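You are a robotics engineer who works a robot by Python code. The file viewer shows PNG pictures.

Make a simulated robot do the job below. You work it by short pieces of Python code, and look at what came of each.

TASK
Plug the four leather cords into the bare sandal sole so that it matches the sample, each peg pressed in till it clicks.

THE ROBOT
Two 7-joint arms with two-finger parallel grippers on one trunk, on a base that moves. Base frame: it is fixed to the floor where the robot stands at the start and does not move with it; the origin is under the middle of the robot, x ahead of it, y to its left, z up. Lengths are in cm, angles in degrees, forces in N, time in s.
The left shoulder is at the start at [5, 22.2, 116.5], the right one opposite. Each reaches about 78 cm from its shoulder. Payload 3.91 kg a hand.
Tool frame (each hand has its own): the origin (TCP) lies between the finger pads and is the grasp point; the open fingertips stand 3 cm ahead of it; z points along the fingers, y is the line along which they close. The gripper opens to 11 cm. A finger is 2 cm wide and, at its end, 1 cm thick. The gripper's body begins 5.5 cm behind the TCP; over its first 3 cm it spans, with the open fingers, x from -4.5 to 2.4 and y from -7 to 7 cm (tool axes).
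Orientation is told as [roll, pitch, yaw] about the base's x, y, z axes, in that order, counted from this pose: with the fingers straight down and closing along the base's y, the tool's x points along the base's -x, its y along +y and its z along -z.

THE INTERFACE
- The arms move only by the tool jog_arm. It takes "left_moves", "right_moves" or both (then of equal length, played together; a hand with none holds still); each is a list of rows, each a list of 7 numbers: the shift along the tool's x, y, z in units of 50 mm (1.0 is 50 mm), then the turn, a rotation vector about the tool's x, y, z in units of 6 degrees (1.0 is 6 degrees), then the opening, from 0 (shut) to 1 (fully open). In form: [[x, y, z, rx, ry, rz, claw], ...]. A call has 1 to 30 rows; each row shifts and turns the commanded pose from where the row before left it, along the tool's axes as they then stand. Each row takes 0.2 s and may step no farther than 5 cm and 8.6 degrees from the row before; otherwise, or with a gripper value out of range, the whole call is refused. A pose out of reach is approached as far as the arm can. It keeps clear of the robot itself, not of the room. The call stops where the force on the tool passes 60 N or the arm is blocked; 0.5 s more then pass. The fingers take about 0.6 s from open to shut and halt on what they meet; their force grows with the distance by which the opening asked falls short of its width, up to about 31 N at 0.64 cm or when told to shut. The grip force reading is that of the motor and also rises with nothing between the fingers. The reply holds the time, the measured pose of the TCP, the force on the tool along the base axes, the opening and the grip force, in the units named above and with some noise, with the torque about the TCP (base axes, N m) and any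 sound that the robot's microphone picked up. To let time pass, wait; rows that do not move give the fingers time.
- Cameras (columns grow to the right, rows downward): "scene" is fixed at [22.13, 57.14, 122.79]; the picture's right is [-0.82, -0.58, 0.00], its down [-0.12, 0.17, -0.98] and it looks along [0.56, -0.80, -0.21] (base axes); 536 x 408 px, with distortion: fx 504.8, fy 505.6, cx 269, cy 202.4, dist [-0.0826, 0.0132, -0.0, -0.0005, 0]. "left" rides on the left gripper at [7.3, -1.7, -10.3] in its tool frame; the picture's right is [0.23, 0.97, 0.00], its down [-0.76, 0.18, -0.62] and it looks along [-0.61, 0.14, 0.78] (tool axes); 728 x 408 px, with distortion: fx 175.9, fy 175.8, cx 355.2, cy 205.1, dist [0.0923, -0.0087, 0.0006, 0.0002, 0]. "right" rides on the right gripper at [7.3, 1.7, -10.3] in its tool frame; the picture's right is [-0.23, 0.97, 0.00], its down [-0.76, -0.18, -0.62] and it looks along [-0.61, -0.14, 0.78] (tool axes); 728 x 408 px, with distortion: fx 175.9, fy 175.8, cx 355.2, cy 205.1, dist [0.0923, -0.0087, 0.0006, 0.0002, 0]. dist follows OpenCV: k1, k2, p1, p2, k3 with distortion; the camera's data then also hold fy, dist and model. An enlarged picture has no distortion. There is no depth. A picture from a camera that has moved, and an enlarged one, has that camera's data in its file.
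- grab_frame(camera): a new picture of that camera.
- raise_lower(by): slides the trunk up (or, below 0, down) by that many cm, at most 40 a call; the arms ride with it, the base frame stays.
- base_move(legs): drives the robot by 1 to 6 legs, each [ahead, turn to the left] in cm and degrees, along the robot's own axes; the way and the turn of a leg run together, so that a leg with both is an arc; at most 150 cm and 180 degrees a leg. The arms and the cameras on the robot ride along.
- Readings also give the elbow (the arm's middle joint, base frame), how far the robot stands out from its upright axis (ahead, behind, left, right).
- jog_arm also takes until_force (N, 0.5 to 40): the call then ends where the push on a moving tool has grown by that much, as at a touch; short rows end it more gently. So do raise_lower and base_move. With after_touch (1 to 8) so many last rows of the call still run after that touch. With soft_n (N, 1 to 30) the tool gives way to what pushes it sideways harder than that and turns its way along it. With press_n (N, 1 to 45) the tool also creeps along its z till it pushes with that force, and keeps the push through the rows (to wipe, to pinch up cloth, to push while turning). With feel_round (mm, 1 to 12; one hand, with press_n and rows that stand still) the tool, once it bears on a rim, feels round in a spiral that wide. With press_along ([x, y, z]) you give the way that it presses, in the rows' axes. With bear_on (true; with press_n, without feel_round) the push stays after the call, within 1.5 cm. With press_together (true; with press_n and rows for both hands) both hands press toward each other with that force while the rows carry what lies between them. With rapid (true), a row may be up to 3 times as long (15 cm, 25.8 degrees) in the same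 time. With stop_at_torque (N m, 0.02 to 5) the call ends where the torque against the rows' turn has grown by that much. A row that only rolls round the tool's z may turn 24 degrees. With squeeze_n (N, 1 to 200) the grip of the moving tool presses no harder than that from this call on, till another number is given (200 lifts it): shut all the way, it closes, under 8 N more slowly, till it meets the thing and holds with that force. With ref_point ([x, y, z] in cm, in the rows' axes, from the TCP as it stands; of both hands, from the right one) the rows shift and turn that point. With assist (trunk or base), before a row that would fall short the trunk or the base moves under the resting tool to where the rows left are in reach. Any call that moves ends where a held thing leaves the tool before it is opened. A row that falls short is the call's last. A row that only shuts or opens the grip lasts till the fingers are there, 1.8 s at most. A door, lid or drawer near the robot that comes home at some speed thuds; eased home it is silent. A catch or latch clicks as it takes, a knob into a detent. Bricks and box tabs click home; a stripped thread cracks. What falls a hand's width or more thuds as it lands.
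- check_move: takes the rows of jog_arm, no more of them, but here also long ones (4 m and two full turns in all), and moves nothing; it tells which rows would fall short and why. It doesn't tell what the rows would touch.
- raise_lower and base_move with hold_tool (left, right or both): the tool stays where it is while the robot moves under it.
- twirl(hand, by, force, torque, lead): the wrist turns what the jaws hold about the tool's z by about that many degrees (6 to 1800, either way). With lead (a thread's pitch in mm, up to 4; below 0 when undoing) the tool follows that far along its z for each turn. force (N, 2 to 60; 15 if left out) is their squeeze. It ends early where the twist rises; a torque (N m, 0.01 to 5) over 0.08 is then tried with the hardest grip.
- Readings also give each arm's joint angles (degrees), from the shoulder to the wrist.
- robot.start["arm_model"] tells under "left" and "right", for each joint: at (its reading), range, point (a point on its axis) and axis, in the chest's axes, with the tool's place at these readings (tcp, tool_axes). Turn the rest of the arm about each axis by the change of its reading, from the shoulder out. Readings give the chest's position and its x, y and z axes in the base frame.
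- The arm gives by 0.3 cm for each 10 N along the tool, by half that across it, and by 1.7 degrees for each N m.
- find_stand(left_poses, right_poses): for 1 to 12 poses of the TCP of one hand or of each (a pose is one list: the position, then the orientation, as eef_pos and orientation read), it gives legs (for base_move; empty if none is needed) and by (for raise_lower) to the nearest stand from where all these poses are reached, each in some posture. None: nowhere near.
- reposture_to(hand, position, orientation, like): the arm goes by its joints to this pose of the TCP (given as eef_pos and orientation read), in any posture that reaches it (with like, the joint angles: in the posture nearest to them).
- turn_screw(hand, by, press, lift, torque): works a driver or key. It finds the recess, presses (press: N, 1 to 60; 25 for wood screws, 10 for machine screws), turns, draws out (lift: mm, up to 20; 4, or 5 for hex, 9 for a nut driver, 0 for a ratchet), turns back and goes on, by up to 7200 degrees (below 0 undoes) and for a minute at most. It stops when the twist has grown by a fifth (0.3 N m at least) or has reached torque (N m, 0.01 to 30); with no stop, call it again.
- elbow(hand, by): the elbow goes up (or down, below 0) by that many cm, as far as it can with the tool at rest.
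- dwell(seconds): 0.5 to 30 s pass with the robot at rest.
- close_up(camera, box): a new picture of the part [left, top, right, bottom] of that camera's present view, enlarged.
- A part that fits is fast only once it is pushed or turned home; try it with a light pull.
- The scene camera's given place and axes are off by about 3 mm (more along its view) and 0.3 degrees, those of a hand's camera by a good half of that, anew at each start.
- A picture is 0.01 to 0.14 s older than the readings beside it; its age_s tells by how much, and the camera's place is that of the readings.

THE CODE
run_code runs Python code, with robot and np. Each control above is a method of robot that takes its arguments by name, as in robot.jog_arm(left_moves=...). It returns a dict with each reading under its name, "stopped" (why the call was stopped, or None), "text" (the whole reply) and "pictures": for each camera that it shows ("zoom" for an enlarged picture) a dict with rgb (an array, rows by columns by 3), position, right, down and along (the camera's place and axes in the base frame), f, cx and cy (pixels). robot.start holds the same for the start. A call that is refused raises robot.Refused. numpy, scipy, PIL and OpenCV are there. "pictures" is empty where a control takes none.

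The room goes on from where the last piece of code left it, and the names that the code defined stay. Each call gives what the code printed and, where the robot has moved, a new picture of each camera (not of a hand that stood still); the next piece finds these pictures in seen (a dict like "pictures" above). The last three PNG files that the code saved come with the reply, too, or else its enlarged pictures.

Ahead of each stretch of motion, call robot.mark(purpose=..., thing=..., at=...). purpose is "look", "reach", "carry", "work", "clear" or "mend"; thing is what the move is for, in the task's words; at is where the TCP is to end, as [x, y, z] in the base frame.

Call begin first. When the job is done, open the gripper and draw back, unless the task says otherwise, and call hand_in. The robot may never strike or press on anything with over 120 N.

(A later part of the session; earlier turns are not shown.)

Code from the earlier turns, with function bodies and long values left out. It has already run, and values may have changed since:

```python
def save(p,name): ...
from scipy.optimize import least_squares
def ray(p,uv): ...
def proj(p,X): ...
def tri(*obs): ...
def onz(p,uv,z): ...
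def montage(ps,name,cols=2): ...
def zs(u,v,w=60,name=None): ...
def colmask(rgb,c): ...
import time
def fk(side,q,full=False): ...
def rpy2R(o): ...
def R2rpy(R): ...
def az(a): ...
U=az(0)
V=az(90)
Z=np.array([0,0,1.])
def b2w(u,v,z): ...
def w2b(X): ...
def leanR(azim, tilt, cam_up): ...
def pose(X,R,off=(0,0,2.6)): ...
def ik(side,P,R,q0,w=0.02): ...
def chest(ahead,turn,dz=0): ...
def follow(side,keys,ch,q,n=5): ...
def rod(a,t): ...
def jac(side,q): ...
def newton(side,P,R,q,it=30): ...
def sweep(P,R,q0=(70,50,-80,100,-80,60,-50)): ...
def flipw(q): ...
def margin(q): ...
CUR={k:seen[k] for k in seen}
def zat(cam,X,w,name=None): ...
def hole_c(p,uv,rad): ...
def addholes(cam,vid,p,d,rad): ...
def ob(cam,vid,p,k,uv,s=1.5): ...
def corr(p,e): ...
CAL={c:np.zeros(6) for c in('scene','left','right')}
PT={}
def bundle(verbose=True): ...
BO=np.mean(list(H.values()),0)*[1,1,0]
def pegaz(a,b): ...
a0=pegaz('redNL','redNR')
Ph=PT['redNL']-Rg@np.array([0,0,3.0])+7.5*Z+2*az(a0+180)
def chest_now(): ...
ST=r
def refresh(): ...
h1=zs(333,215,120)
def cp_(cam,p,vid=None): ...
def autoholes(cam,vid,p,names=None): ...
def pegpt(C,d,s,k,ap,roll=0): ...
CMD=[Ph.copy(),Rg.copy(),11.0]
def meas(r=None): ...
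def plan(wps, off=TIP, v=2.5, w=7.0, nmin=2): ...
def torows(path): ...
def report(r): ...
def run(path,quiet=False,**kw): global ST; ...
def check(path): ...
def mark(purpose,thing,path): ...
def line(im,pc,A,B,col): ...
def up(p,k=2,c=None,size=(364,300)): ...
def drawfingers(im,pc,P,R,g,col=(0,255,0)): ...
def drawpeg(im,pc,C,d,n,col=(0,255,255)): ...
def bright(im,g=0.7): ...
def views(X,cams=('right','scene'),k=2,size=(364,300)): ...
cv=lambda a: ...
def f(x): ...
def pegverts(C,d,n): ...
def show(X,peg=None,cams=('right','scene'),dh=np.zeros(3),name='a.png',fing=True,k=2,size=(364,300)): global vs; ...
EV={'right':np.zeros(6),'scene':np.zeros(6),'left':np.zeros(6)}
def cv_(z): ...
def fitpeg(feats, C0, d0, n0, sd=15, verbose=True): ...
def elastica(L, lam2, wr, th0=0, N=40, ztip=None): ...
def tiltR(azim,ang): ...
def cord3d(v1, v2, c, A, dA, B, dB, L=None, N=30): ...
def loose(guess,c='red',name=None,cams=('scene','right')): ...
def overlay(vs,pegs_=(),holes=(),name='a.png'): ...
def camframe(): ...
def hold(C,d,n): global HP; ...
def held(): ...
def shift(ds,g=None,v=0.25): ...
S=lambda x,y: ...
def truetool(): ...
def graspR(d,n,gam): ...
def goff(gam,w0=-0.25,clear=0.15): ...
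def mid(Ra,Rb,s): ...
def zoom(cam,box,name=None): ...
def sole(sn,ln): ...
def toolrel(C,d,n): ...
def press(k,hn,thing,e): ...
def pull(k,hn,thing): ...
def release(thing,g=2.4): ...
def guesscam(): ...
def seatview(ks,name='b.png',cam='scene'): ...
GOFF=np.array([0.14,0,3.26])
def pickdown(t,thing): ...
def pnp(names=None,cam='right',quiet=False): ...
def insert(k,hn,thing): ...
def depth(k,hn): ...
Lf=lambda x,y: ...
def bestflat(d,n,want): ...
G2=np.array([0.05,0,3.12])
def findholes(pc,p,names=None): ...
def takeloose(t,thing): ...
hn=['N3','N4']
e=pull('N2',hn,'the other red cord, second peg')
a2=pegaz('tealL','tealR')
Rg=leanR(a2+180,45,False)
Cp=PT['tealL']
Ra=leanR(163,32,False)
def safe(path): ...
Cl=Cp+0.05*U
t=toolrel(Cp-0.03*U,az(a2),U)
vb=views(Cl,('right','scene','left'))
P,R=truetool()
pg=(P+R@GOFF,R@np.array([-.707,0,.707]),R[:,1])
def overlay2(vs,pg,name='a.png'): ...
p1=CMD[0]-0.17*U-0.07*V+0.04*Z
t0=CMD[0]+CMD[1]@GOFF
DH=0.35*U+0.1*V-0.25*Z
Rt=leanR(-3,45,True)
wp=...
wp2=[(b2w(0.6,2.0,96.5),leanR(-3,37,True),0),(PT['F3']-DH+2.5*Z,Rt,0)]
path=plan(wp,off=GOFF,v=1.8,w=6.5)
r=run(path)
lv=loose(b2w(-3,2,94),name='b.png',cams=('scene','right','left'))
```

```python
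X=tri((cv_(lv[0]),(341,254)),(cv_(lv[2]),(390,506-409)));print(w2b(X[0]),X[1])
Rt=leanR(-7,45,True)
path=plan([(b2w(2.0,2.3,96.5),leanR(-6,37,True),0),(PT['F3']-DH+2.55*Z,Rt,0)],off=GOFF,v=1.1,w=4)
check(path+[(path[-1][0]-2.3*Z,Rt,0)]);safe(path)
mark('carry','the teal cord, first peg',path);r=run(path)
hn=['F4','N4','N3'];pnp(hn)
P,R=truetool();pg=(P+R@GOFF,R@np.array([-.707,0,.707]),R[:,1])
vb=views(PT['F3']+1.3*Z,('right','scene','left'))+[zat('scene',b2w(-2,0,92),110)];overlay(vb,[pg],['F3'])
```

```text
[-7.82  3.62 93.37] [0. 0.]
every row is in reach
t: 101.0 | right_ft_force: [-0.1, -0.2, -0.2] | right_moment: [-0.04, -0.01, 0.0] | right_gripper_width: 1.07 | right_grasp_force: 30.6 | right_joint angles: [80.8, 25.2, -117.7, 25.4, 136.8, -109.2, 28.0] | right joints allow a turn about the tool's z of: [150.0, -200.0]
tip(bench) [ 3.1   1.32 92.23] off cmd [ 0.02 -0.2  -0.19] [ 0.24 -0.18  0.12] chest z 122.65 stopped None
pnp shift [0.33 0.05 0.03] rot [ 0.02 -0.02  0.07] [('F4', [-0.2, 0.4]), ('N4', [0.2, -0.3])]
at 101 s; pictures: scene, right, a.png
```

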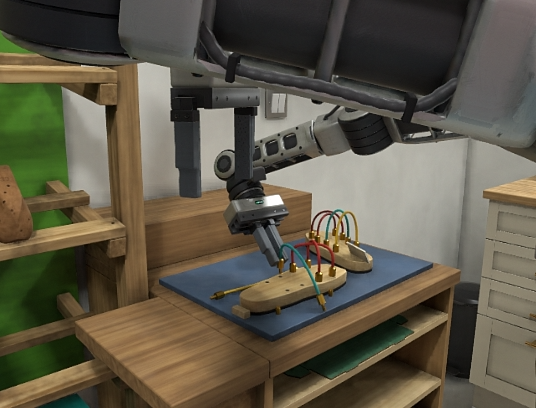

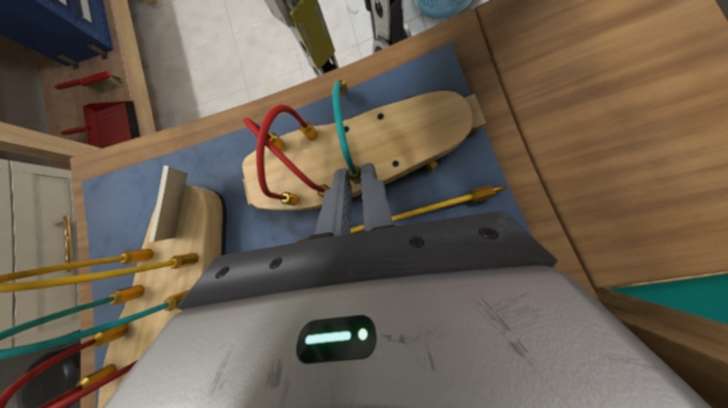

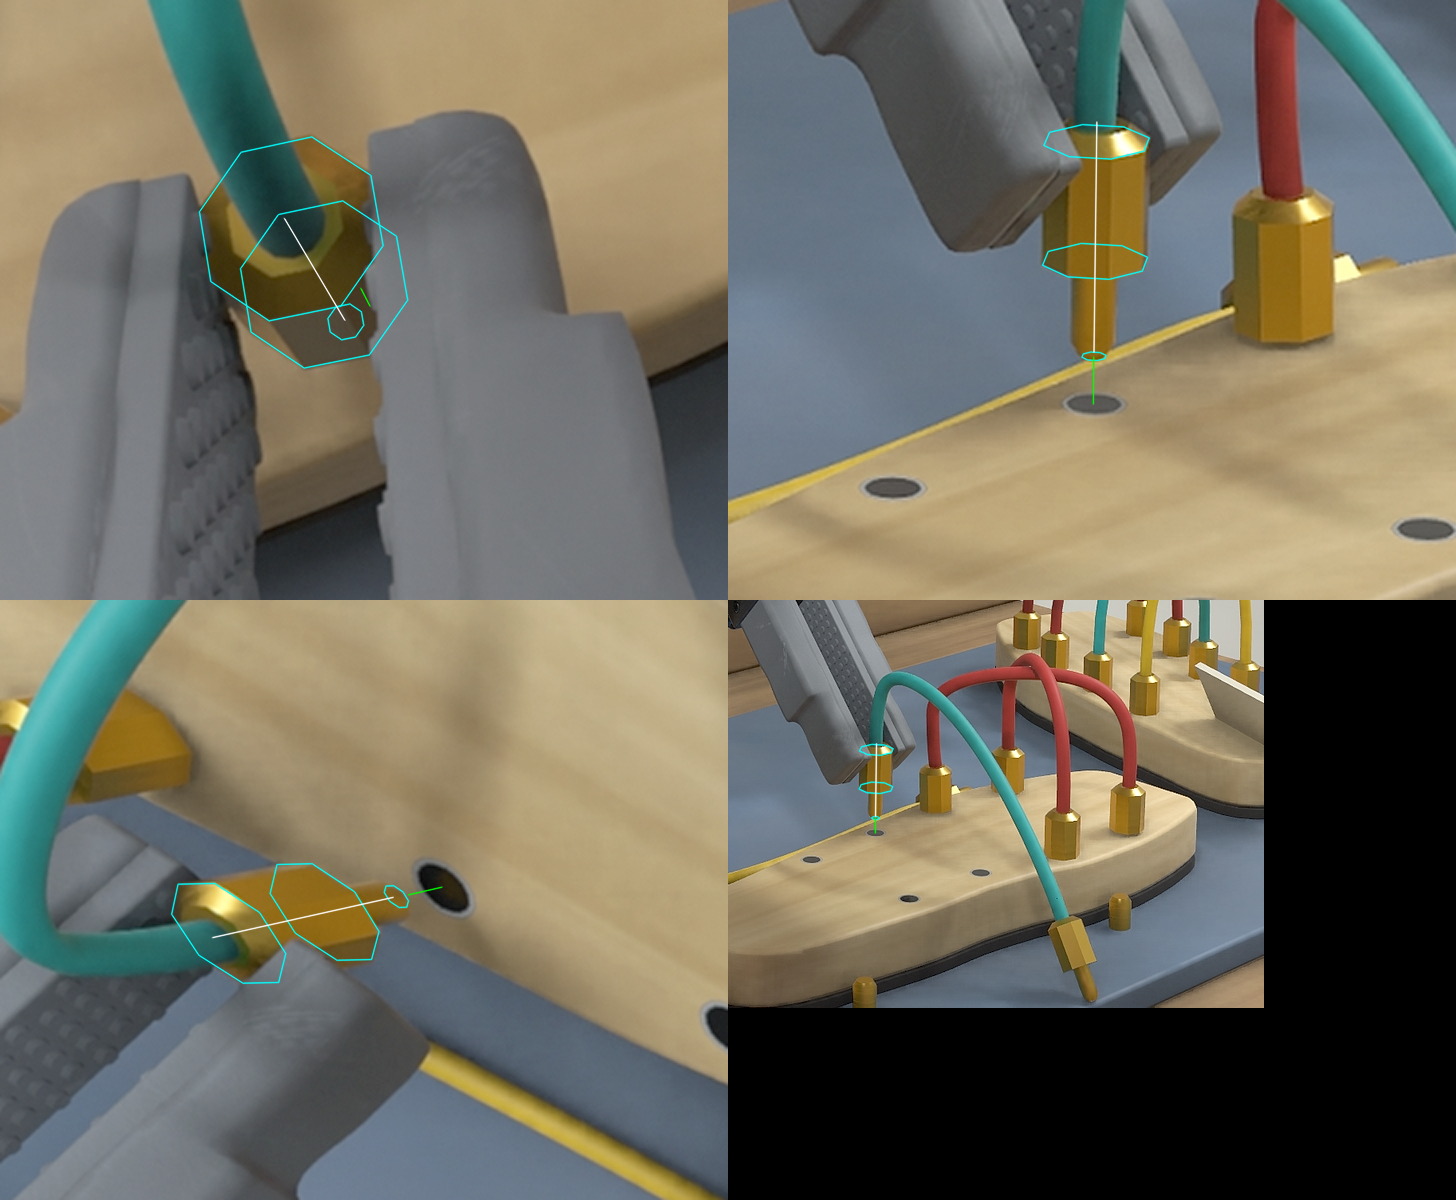

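```python
h,s_,l_=cv_(vb[0]),cv_(vb[1]),cv_(vb[2])
Ch,dh_,nh=fitpeg([(h,'r',(312,137)),(h,'r',(269,321)),(h,'r',(211,282)),(h,'r',(341,306)),(h,'f',(305,367)),(h,'f',(370,355)),(s_,1.95,S(1093,359)),(s_,'a',S(1093.5,300)),(s_,'f',S(1100,280)),(s_,'f',S(1138,275)),(s_,'r',S(1103,162)),(l_,1.95,Lf(402,898))],*pg)
toolrel(Ch,dh_,nh);hold(Ch,dh_,nh);print('hole-tip',w2b(BO+PT['F3']-Ch-1.95*dh_))
ok=insert('F3',hn,'the teal cord, first peg');print(ok)
lv=loose(b2w(-3,2,91),name='a.png',cams=('scene','right','left'));seatview(['F3','N2','F1'])
```

```text
peg centre [ 3.29  1.45 91.96] tip [ 3.29  1.48 90.01] dir [ 0.    0.02 -1.  ] azim 88.7 from vertical 0.9 roll 6.7 res [ 3.  1. -0. -0.  0. -1. -1.  1.  1.  0.  1.  0. -2.  0. -1.  0.  6.  2.  2. -1.  6. -1. -1. -1.]
peg in tool [0.12 0.02 3.28] dir [-0.71  0.01  0.71] flat [-0.01  1.   -0.02] | true-cmd [ 0.55 -0.11 -0.35] [ 0.22 -0.13  0.1 ]
hole-tip [-0.2   0.16 -0.47]
pnp shift [ 0.4   0.07 -0.01] rot [-0.02  0.    0.09] [('F4', [-0.2, 0.4]), ('N4', [0.2, -0.3])]
hole-tip [ 0.03  0.06 -0.36]
t: 105.2 | right_ft_force: [2.9, -0.2, 10.5] | right_moment: [0.04, 0.11, -0.02] | right_gripper_width: 1.07 | right_grasp_force: 31.0 | right_joint angles: [77.4, 22.2, -116.9, 19.0, 136.0, -110.0, 25.2] | right joints allow a turn about the tool's z of: [150.0, -200.0] | heard: snap
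tip(bench) [ 2.77  1.64 90.54] off cmd [-0.11 -0.06  0.41] [0.33 0.1  0.22] chest z 122.56 stopped None
pnp shift [ 0.5   0.12 -0.06] rot [-0.04  0.03  0.11] [('F4', [-0.2, 0.3]), ('N4', [0.2, -0.2])]
hole-tip [ 0.01 -0.03  1.25]
True
at 105 s; pictures: scene, right, a.png, b.png
```

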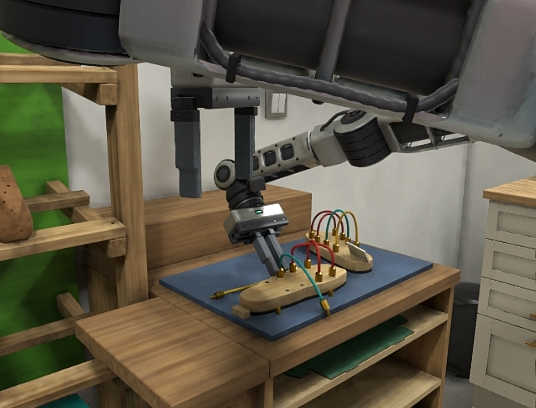

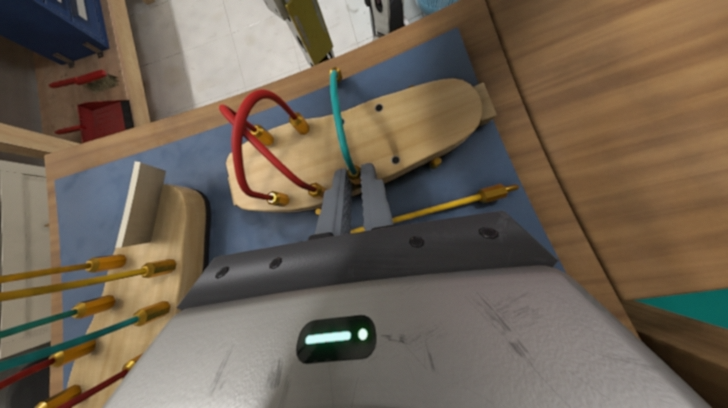

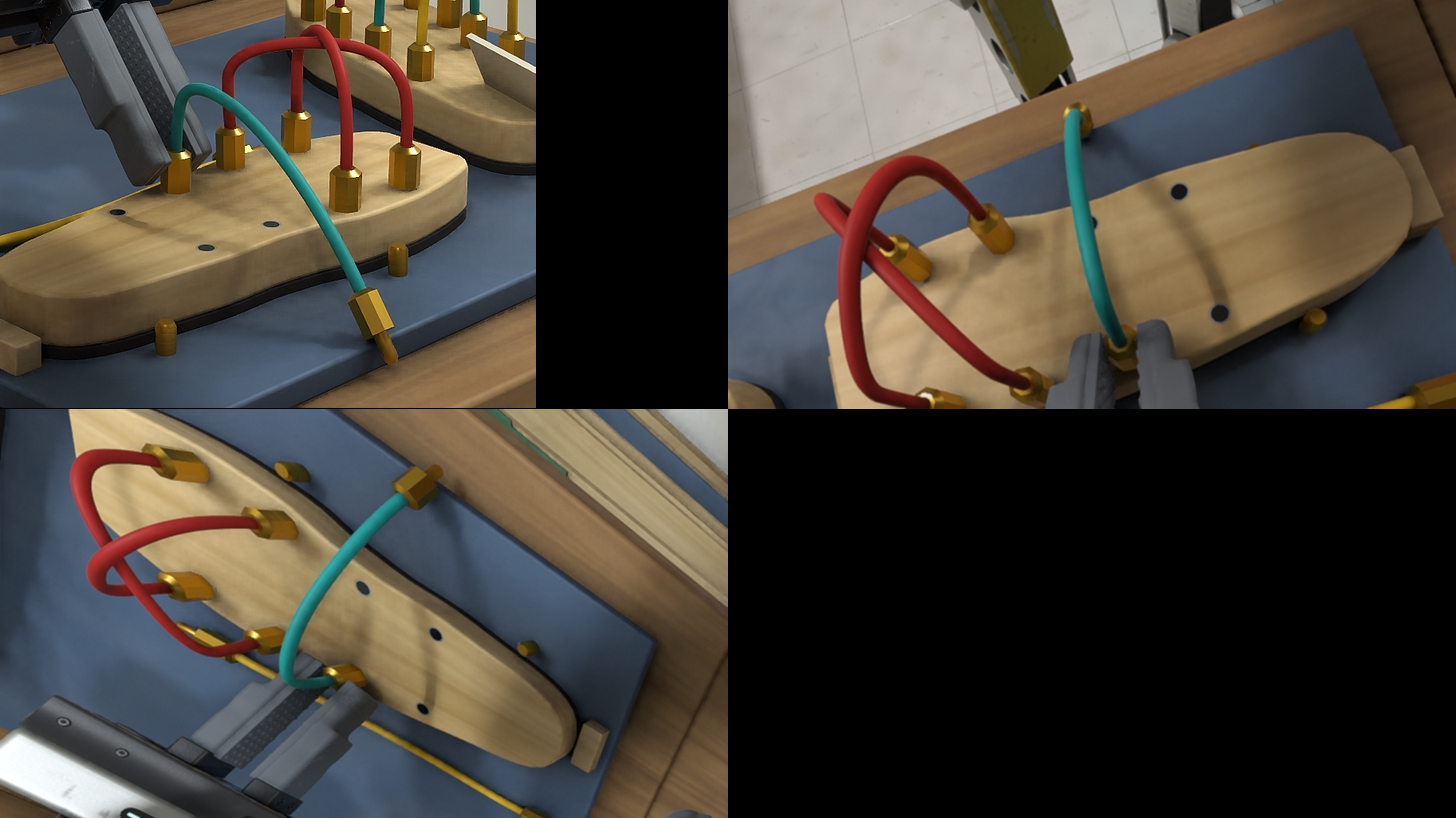

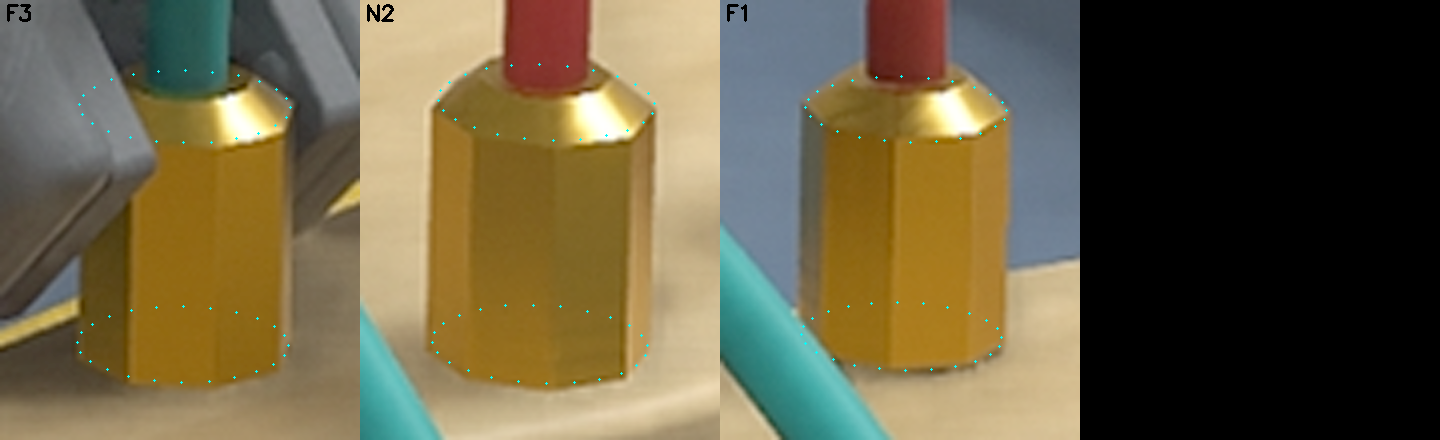

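```python
X=tri((cv_(lv[0]),(371,313)),(cv_(lv[2]),(416,487-409)));print(w2b(X[0]),X[1])
def pull(k,hn,thing):
    fz=ST['right_ft_force'][2];dz=0.5*(meas()[0][2]-CMD[0][2]+0.05*fz)
    path=shift([(dz+0.18)*Z],v=0.25);path+=[path[-1]]*2;mark('work',thing+' (light pull)',path);r=run(path,quiet=True)
    print('pull',r.get('right_mean force'),r.get('heard'));return depth(k,hn)
e=pull('F3',hn,'the teal cord, first peg');assert e[2]>1.0
release('the teal cord, first peg',2.0)
pnp(hn)
vb=views(X[0],('right','scene','left'));overlay(vb)
```

```text
[-8.38  2.55 87.97] [0.01 0.01]
pull [-1.37, 1.05, -2.43] None
pnp shift [0.44 0.08 0.06] rot [0.02 0.   0.1 ] [('F4', [-0.2, 0.4]), ('N4', [0.2, -0.4])]
hole-tip [ 0.02 -0.04  1.28]
pnp shift [ 0.46  0.22 -0.02] rot [-0.02  0.07  0.1 ] [('F4', [-0.1, 0.3]), ('N4', [0.2, -0.2])]
at 107 s; pictures: scene, right, a.png
```

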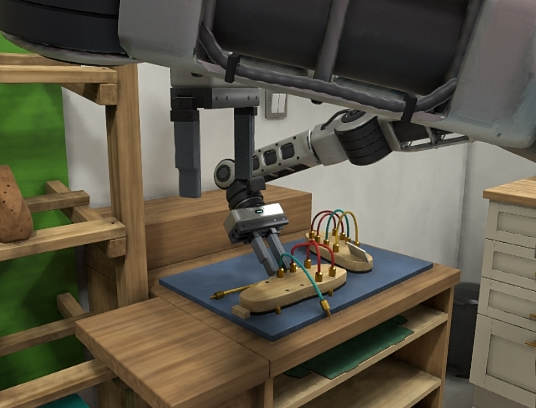

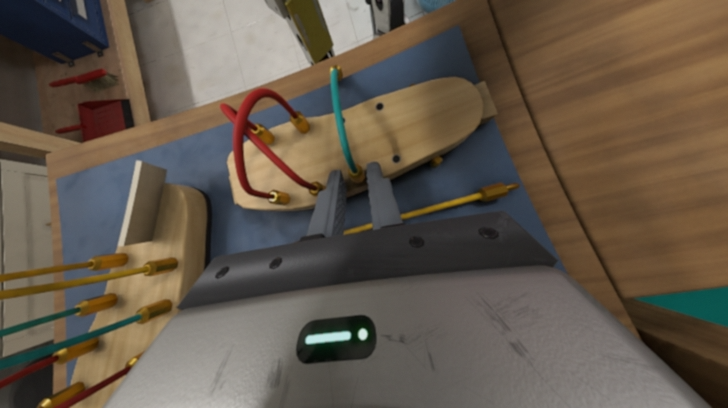

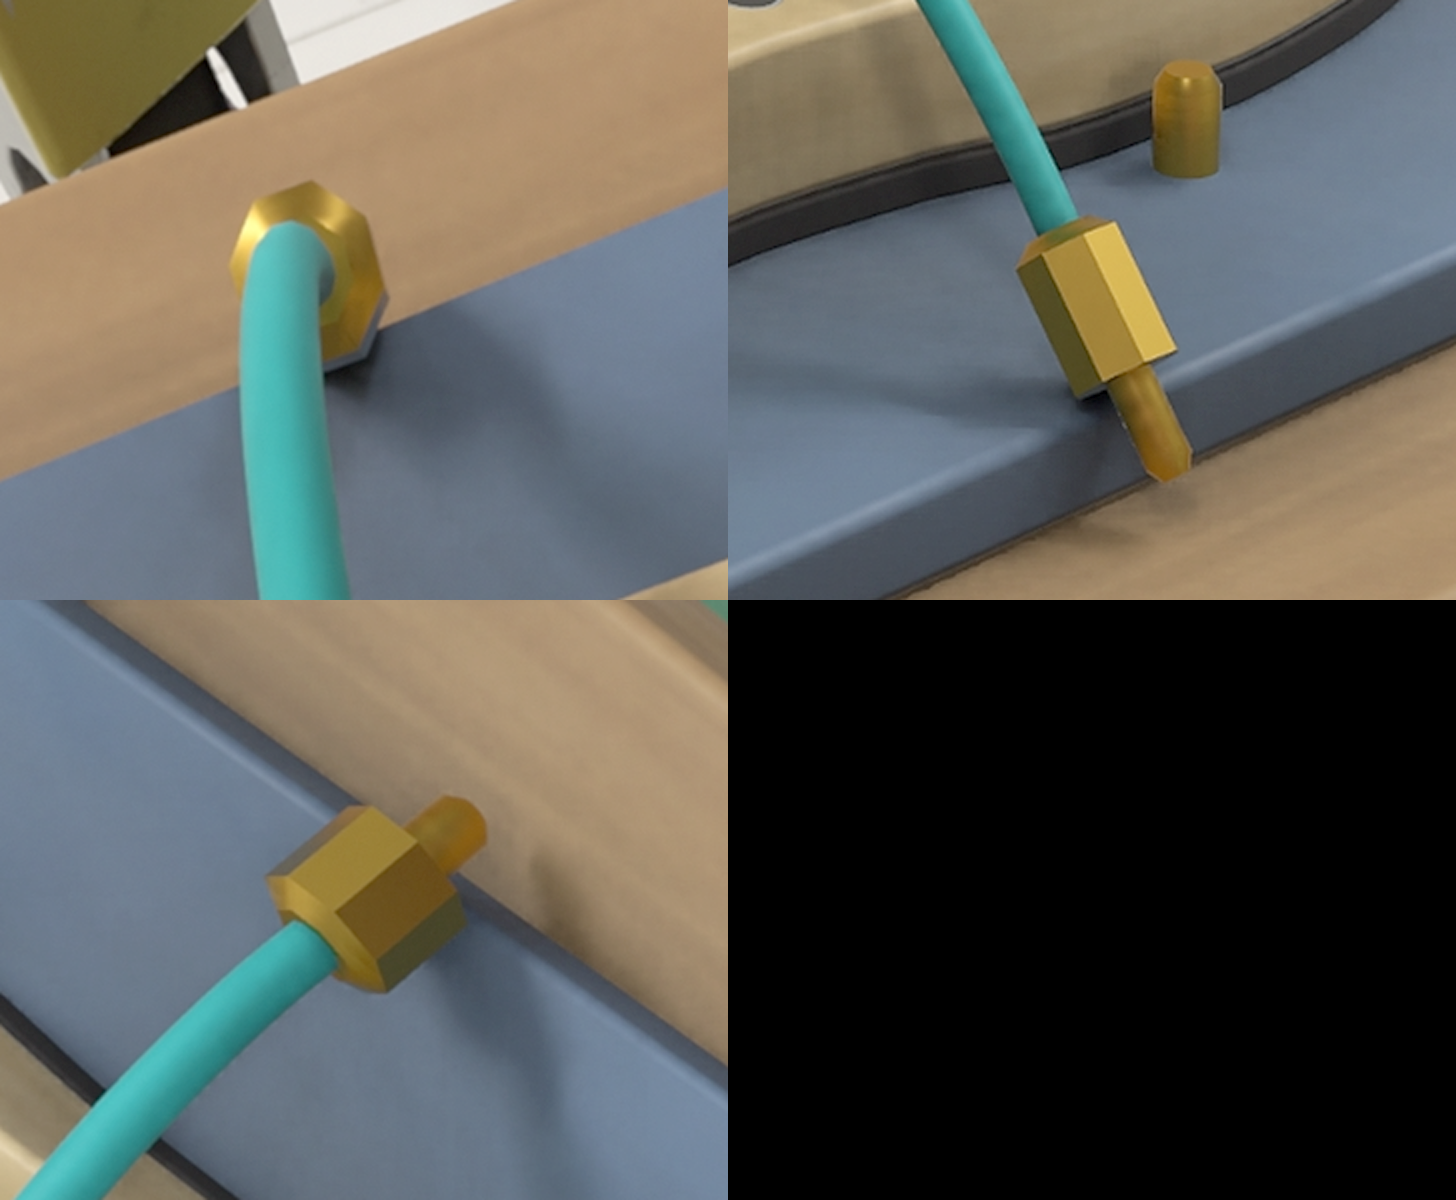

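```python
h,s_,l_=cv_(vb[0]),cv_(vb[1]),cv_(vb[2])
Cl,dl,nl=fitpeg([(h,'r',p) for p in((313,181),(364,216),(384,290),(360,347),(254,203),(229,265))]+[(s_,'f',S(*p)) for p in((1176,349),(1144,362),(1102,383),(1080,400))]+[(s_,'r',S(*p)) for p in((1116,222),(1082,235),(1041,253),(1017,269))]+[(s_,1.95,S(1176,476))]+[(l_,'r',Lf(*p)) for p in((287,877),(336,911),(376,961),(387,993))]+[(l_,'f',Lf(*p)) for p in((372,808),(419,843),(457,892),(467,923))],X[0],az(175)*.6-Z*.8,az(85))
nl=bestflat(dl,nl,az(85));print(w2b(BO+nl))
R2=graspR(dl,nl,44);print(w2b(BO+R2.T))
DH=0.33*U+0.15*V-0.2*Z
t0=CMD[0]+CMD[1]@G2
path=plan([(t0-2.8*CMD[1][:,2]+0.5*Z,mid(CMD[1],R2,.22),2.0),(b2w(4.5,2.5,97),mid(CMD[1],R2,.5),2.4),(b2w(-0.5,3.0,97.8),mid(CMD[1],R2,.72),2.6),(b2w(-5.8,2.8,95.8),mid(CMD[1],R2,.92),2.6),(Cl-DH-3.3*R2[:,2],R2,2.6)],off=G2,v=1.8)
safe(path);mark('reach','the teal cord, second peg',path);r=run(path)
sole(['F4','N3','N4'],['F4','N3','N4'])
pnp(['N3','N4','F4'])
vb=views(Cl,('right','scene'));overlay(vb,[(Cl,dl,nl)])
t=toolrel(Cl,dl,nl)
```

```text
peg centre [-8.36  2.46 87.83] tip [-9.6   2.55 86.33] dir [-0.64  0.05 -0.77] azim 175.7 from vertical 39.7 roll -0.4 res [ 2.  0.  4.  2.  2. -2. -1.  3.  4. -2.  4.  0. -2.  1. -2. -0. -1. -2. -1. -1. -2.  1.  0. -1.  0.  1. -1.  1. -1.  1. -1. -2. -3. -0. -3. -2. -2.
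 -2.  1. -3. -1. -2. -1. -2. -0. -0.]
[0.07 1.   0.  ]
[[-0.99  0.07 -0.07]
 [ 0.07  1.    0.  ]
 [ 0.08 -0.   -1.  ]]
t: 110.6 | right_ft_force: [0.9, -0.3, -0.3] | right_moment: [0.02, -0.04, -0.02] | right_gripper_width: 2.58 | right_grasp_force: 0.1 | right_joint angles: [100.6, 56.2, -122.9, 126.0, 75.7, -67.5, 99.8] | right joints allow a turn about the tool's z of: [70.0, -270.0]
tip(bench) [-9.23  2.12 91.49] off cmd [-0.36 -0.12  0.04] [0.04 0.09 0.14] chest z 122.75 stopped None
sole moved [ 0.2  -0.08 -0.17] [('sN3', [-0.8, 0.7]), ('sN4', [-1.0, 0.5]), ('lF4', [0.1, -0.2]), ('lN3', [-0.6, -0.5]), ('lN4', [-0.2, -0.3])]
pnp shift [ 0.22  0.12 -0.07] rot [0. 0. 0.] []
peg in tool [-0.34  0.38  6.49] dir [0.69 0.   0.72] flat [-0.  1. -0.] | true-cmd [-0.08 -0.2  -0.16] [0.03 0.14 0.04]
at 111 s; pictures: scene, right, a.png
```

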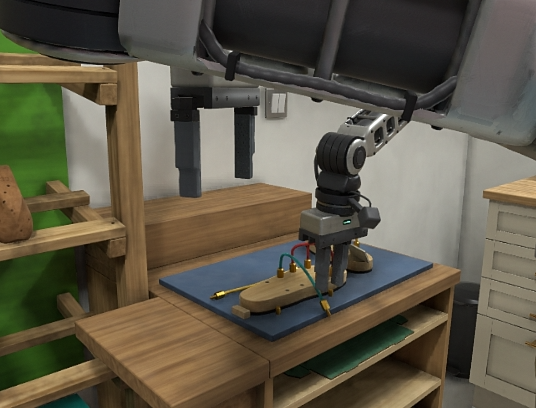

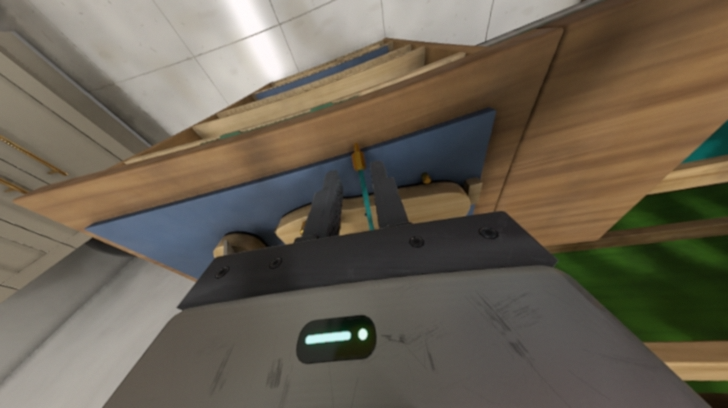

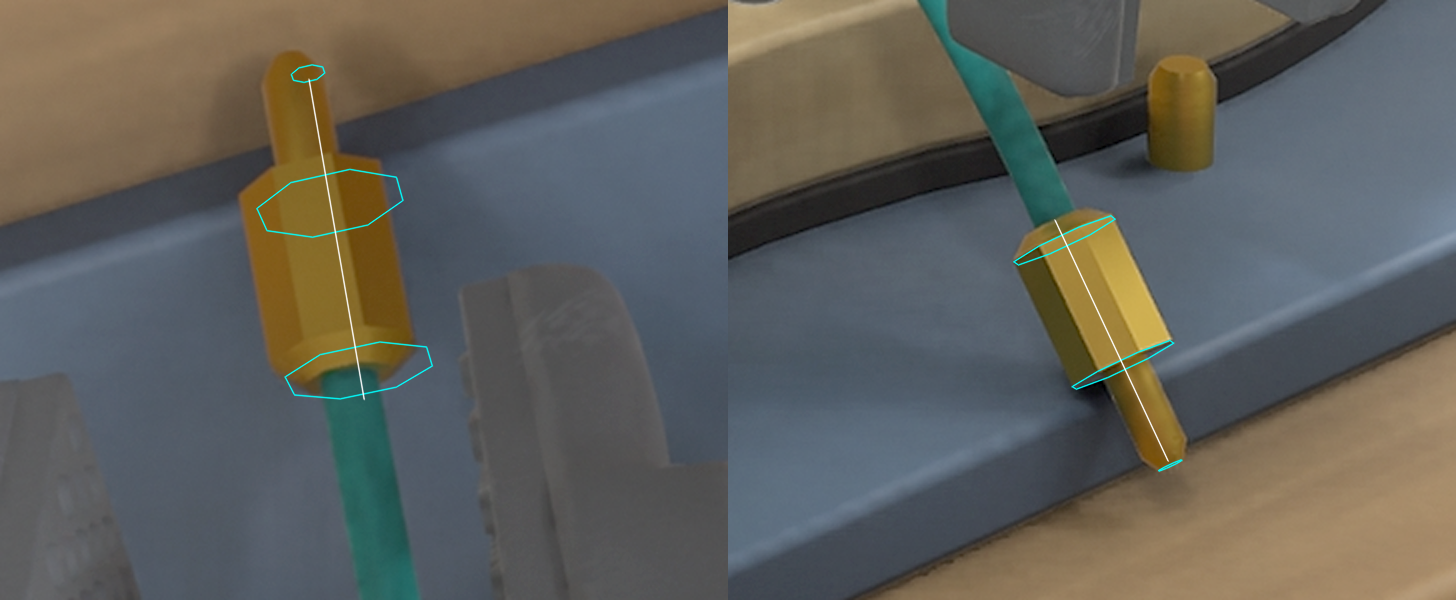

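```python
def campeg(z,feats,pg):
    a,b,_=pegverts(*pg);rings={'f':a,'r':b};e0=EV['right'].copy()
    pc=cv_(z);sh=np.array(feats[0][1])-np.array(feats[0][2]) if len(feats[0])>2 else np.zeros(2)
    pts=[min(rings[f[0]],key=lambda X:np.linalg.norm(proj(pc,X)+sh-f[1])) for f in feats]
    s=least_squares(lambda e:np.r_[np.concatenate([(proj(corr(z,CAL['right']+e),X)-f[1])/2 for X,f in zip(pts,feats)]),(e-e0)/[.12,.12,.12,.15,.15,.15]],e0)
    EV['right']=s.x;print('cam shift',w2b(BO+np.column_stack([z['right'],z['down'],z['along']])@s.x[:3]),(s.fun[:-6]*2).round(0))
campeg(vb[0],[('f',(273,166),(291,182)),('f',(332,152)),('f',(379,160)),('f',(239,194)),('r',(302,340)),('r',(362,326)),('r',(411,333)),('r',(268,363))],(Cl,dl,nl))
t=toolrel(Cl,dl,nl)
takeloose(t,'the teal cord, second peg')
Rt=leanR(180,44,False);DH=0.0*U-0.05*V-0.15*Z
t0=CMD[0]+CMD[1]@G2
path=plan([(t0+2.6*Z+0.3*U,mid(CMD[1],Rt,.3),0),(t0+4.6*Z+2.8*U-.4*V,mid(CMD[1],Rt,.7),0),(PT['N3']-DH+2.5*Z,Rt,0)],off=G2,v=1.0)
safe(path);mark('carry','the teal cord, second peg',path);r=run(path)
sole(['F4','N3','N4'],['F4','N4'])
hn=['N4','F4'];pnp(['N3']+hn)
P,R=truetool();pg=(P+R@G2,R@np.array([.695,0,.719]),R[:,1])
vb=views(PT['N3']+1.3*Z,('right','scene'));overlay(vb,[pg],['N3'])
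```

```text
cam shift [ 0.38  0.2  -0.09] [ 0.  1.  0.  1.  1.  1.  0. -1.  0. -0.  0.  1. -1. -1. -0. -1.]
peg in tool [-0.17  0.27  6.46] dir [ 0.69 -0.    0.72] flat [-0.  1.  0.] | true-cmd [ 0.1  -0.11 -0.17] [0.07 0.06 0.04]
t: 113.4 | right_ft_force: [-0.2, 0.1, 0.5] | right_mean force: [0.13, -0.54, -0.14] | right_moment: [0.02, 0.0, 0.01] | right_gripper_width: 1.09 | right_grasp_force: 30.9 | right_joint angles: [95.4, 54.0, -123.8, 121.4, 71.9, -63.7, 99.8] | right joints allow a turn about the tool's z of: [70.0, -270.0]
tip(bench) [-8.41  2.44 87.99] off cmd [-0.01 -0.13 -0.14] [ 0.1   0.28 -0.06] chest z 122.73 stopped None
t: 115.9 | right_ft_force: [0.4, -0.6, -0.8] | right_moment: [0.04, -0.02, 0.01] | right_gripper_width: 1.09 | right_grasp_force: 30.8 | right_joint angles: [88.3, 53.5, -125.4, 133.9, 21.2, -85.7, 121.8] | right joints allow a turn about the tool's z of: [150.0, -310.0]
tip(bench) [-2.48  1.64 92.23] off cmd [-0.09 -0.12 -0.09] [ 0.19 -0.14  0.11] chest z 122.6 stopped None
sole moved [ 0.2  -0.12 -0.34] [('sN3', [-0.3, 0.3]), ('sN4', [-0.2, 0.3]), ('lF4', [-0.0, -0.1]), ('lN4', [-0.3, -0.2])]
pnp shift [0.15 0.06 0.02] rot [-0.02 -0.03  0.03] [('N3', [-0.2, -0.1]), ('N4', [0.2, 0.1])]
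at 116 s; pictures: scene, right, a.png
```

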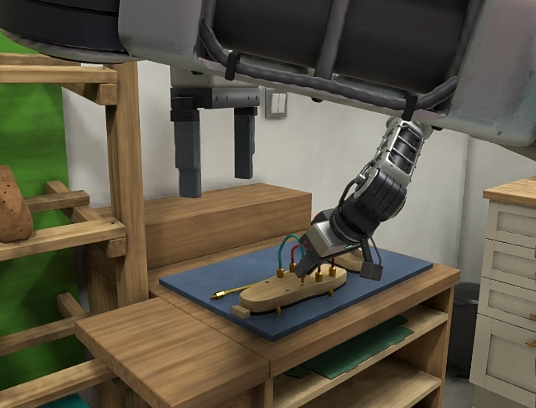

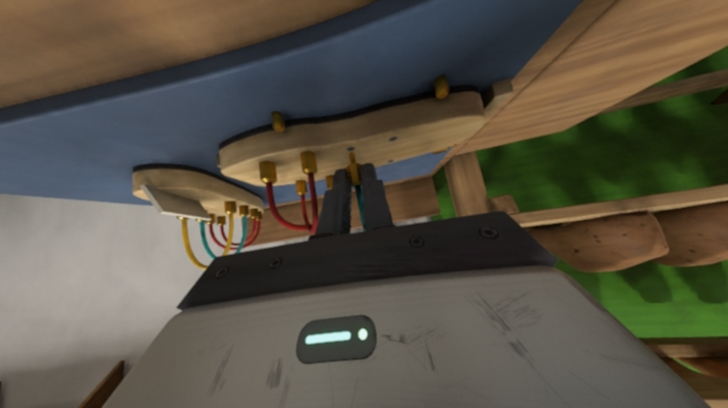

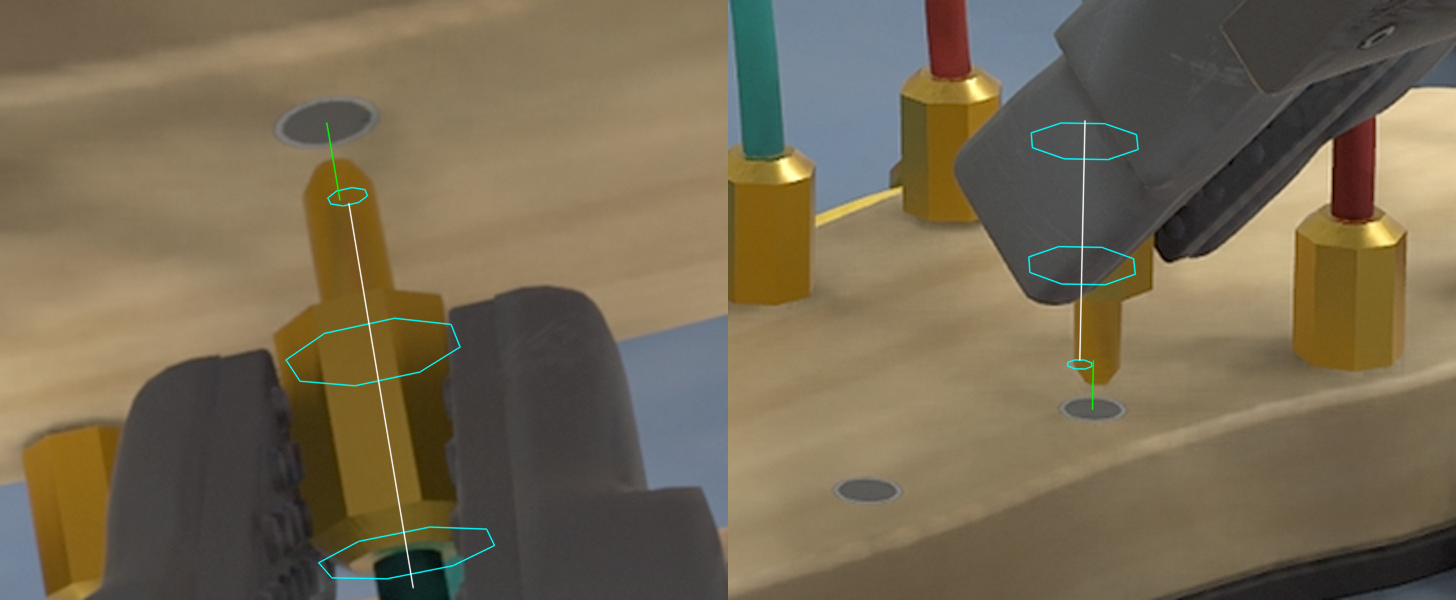

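```python
h,s_=cv_(vb[0]),cv_(vb[1])
P,R=truetool()
Ch,dh_,nh=fitpeg([(h,'f',(313,305)),(h,'f',(384,288)),(h,'f',(440,294)),(h,'f',(274,333)),(h,'r',(348,515)),(h,'r',(421,499)),(h,1.95,(337,165)),(s_,1.95,S(1097,381)),(s_,'a',S(1098,320)),(s_,'f',S(1122,302)),(s_,'f',S(1152,290))],P+R@(G2+[.27,0,0]),pg[1],pg[2])
toolrel(Ch,dh_,nh);hold(Ch,dh_,nh);e=PT['N3']-Ch-1.95*dh_;print('hole-tip',w2b(BO+e))
overlay(vb,[(Ch,dh_,nh)],['N3'],'b.png')
if np.linalg.norm(e[:2])<0.2 and dh_[2]<-0.9993:
    ok=press('N3',hn,'the teal cord, second peg',e);print(ok)
    vb2=views(PT['N3']+.7*Z,('right','scene'));overlay(vb2)
```

```text
peg centre [-2.45  1.72 91.87] tip [-2.46  1.71 89.92] dir [-0. -0. -1.] azim 229.4 from vertical 0.3 roll 3.6 res [-0. -1. -1. -0.  1. -0.  0. -1.  1.  0. -0.  1. -1.  0. -0. -0. -0.  0.  0. -1. -0. -0.]
peg in tool [ 0.32 -0.    3.03] dir [ 0.7  -0.01  0.71] flat [ 0.01  1.   -0.  ] | true-cmd [ 0.17 -0.04 -0.19] [ 0.09 -0.21  0.08]
hole-tip [ 0.09 -0.03 -0.38]
t: 119.2 | right_ft_force: [-4.4, -0.1, 10.8] | right_moment: [-0.04, 0.0, -0.04] | right_gripper_width: 1.09 | right_grasp_force: 31.1 | right_joint angles: [82.4, 53.8, -122.2, 131.7, 17.7, -85.7, 121.0] | right joints allow a turn about the tool's z of: [150.0, -310.0] | heard: snap
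tip(bench) [-2.4   1.63 90.68] off cmd [-0.11 -0.09  0.44] [ 0.04 -0.52 -0.06] chest z 122.49 stopped None
pnp shift [ 0.18  0.19 -0.16] rot [ 0.05  0.02 -0.  ] [('N4', [0.0, -0.0])]
hole-tip [ 0.04 -0.02  1.24]
True
at 119 s; pictures: scene, right, b.png, a.png
```

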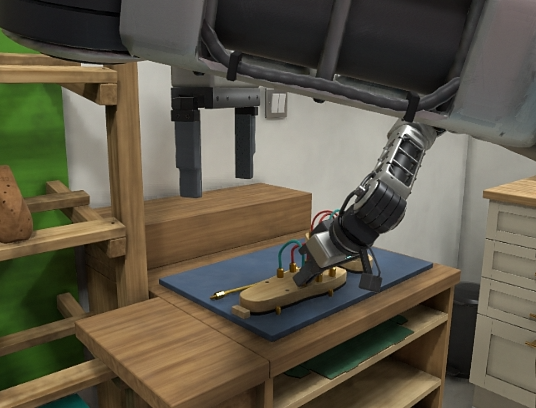

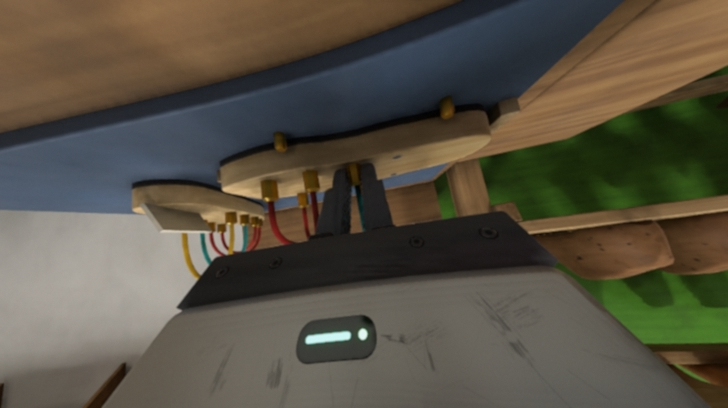

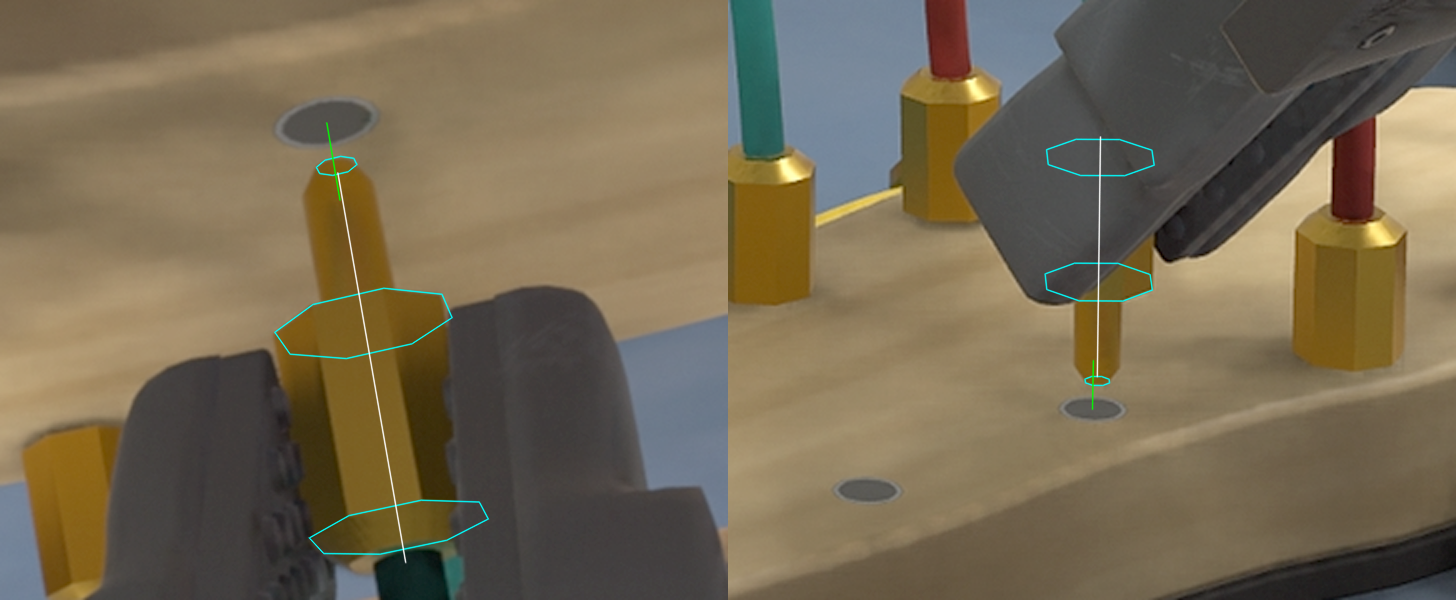

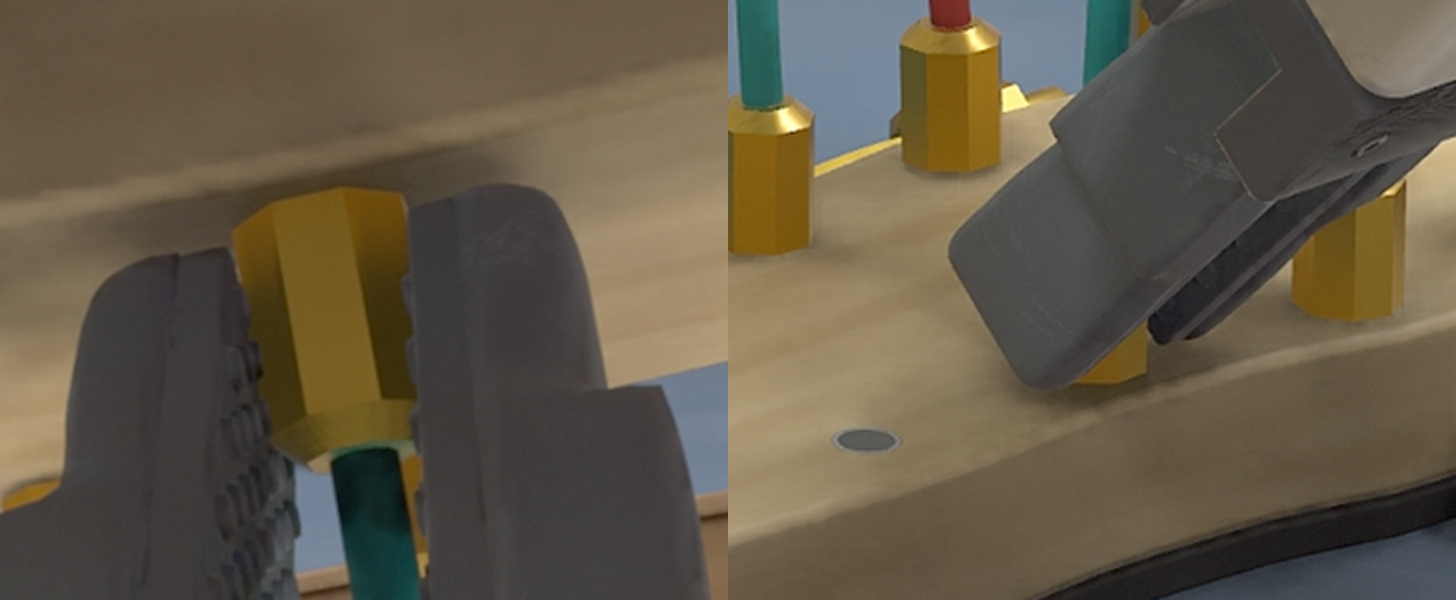

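```python
e=pull('N3',hn,'the teal cord, second peg');assert e[2]>1.0
release('the teal cord, second peg',2.0)
# hand body size from the first hover picture
Rh=leanR(a0+180,45,False);Pht=Ph+0.27*U+0.1*V-0.15*Z;pc=cp_('scene',h1)
def onplane(uv,ax,val):
    o,d=ray(pc,np.array(uv)/2);o=Rh.T@(o-Pht);d=Rh.T@d;return o+d*(val-o[ax])/d[ax]
for x in (-2.0,-2.4):
    print(x,[onplane(uv,0,x) for uv in((836,276),(772,385),(375,196),(312,295),(768,395),(303,302))])
for y in (5.3,5.7): print(y,[onplane(uv,1,y) for uv in((836,276),(772,385),(922,420),(872,522))])
print('cam box',[onplane(uv,1,3.2) for uv in((997,535),(960,432),(878,578))])
za=zat('scene',b2w(0,2,93),100);CUR['left']=robot.grab_frame(camera='left')['pictures']['left'];zl=zat('left',b2w(0,2,93),230);montage([za,zl],'a.png')
m=colmask(za['rgb'],'teal');pc=cv_(za);A=PT['F3'];n=np.cross(PT['N3']-A,Z);out=[]
for y in range(90,260,12):
    xs=np.nonzero(m[y,:270])[0]
    if len(xs)>3:
        o,d=ray(pc,(xs.min()+7,y));out.append(w2b(o+d*((A-o)@n)/(d@n)))
print(np.array(out).T)
```

```text
pull [0.08, 0.15, -3.01] None
pnp shift [ 0.16  0.23 -0.2 ] rot [ 0.06  0.04 -0.01] [('N4', [0.0, -0.1])]
hole-tip [0.14 0.   1.21]
-2.0 [array([ -2.  ,   5.4 , -10.23]), array([-2.  ,  5.33, -7.76]), array([ -2.  ,  -5.43, -10.16]), array([-2.  , -5.51, -7.68]), array([-2.  ,  5.36, -7.54]), array([-2.  , -5.62, -7.49])]
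-2.4 [array([-2.4 ,  5.71, -9.99]), array([-2.4 ,  5.63, -7.54]), array([-2.4 , -5.05, -9.92]), array([-2.4 , -5.13, -7.46]), array([-2.4 ,  5.66, -7.32]), array([-2.4 , -5.24, -7.27])]
5.3 [array([ -1.87,   5.3 , -10.31]), array([-1.96,  5.3 , -7.78]), array([  2.57,   5.3 , -10.19]), array([ 2.7 ,  5.3 , -7.93])]
5.7 [array([ -2.39,   5.7 , -10.  ]), array([-2.49,  5.7 , -7.49]), array([ 2.  ,  5.7 , -9.88]), array([ 2.13,  5.7 , -7.64])]
cam box [array([  9.67,   3.2 , -11.86]), array([  6.86,   3.2 , -12.47]), array([ 6.73,  3.2 , -8.83])]
[[ 1.56  2.12  2.59  2.97  3.16  3.25  3.24  3.19  3.19  3.13  3.03]
 [ 1.67  1.67  1.67  1.66  1.66  1.66  1.66  1.66  1.66  1.66  1.66]
 [96.15 95.6  95.07 94.56 94.09 93.64 93.22 92.8  92.37 91.96 91.56]]
at 121 s; pictures: scene, right, a.png
```

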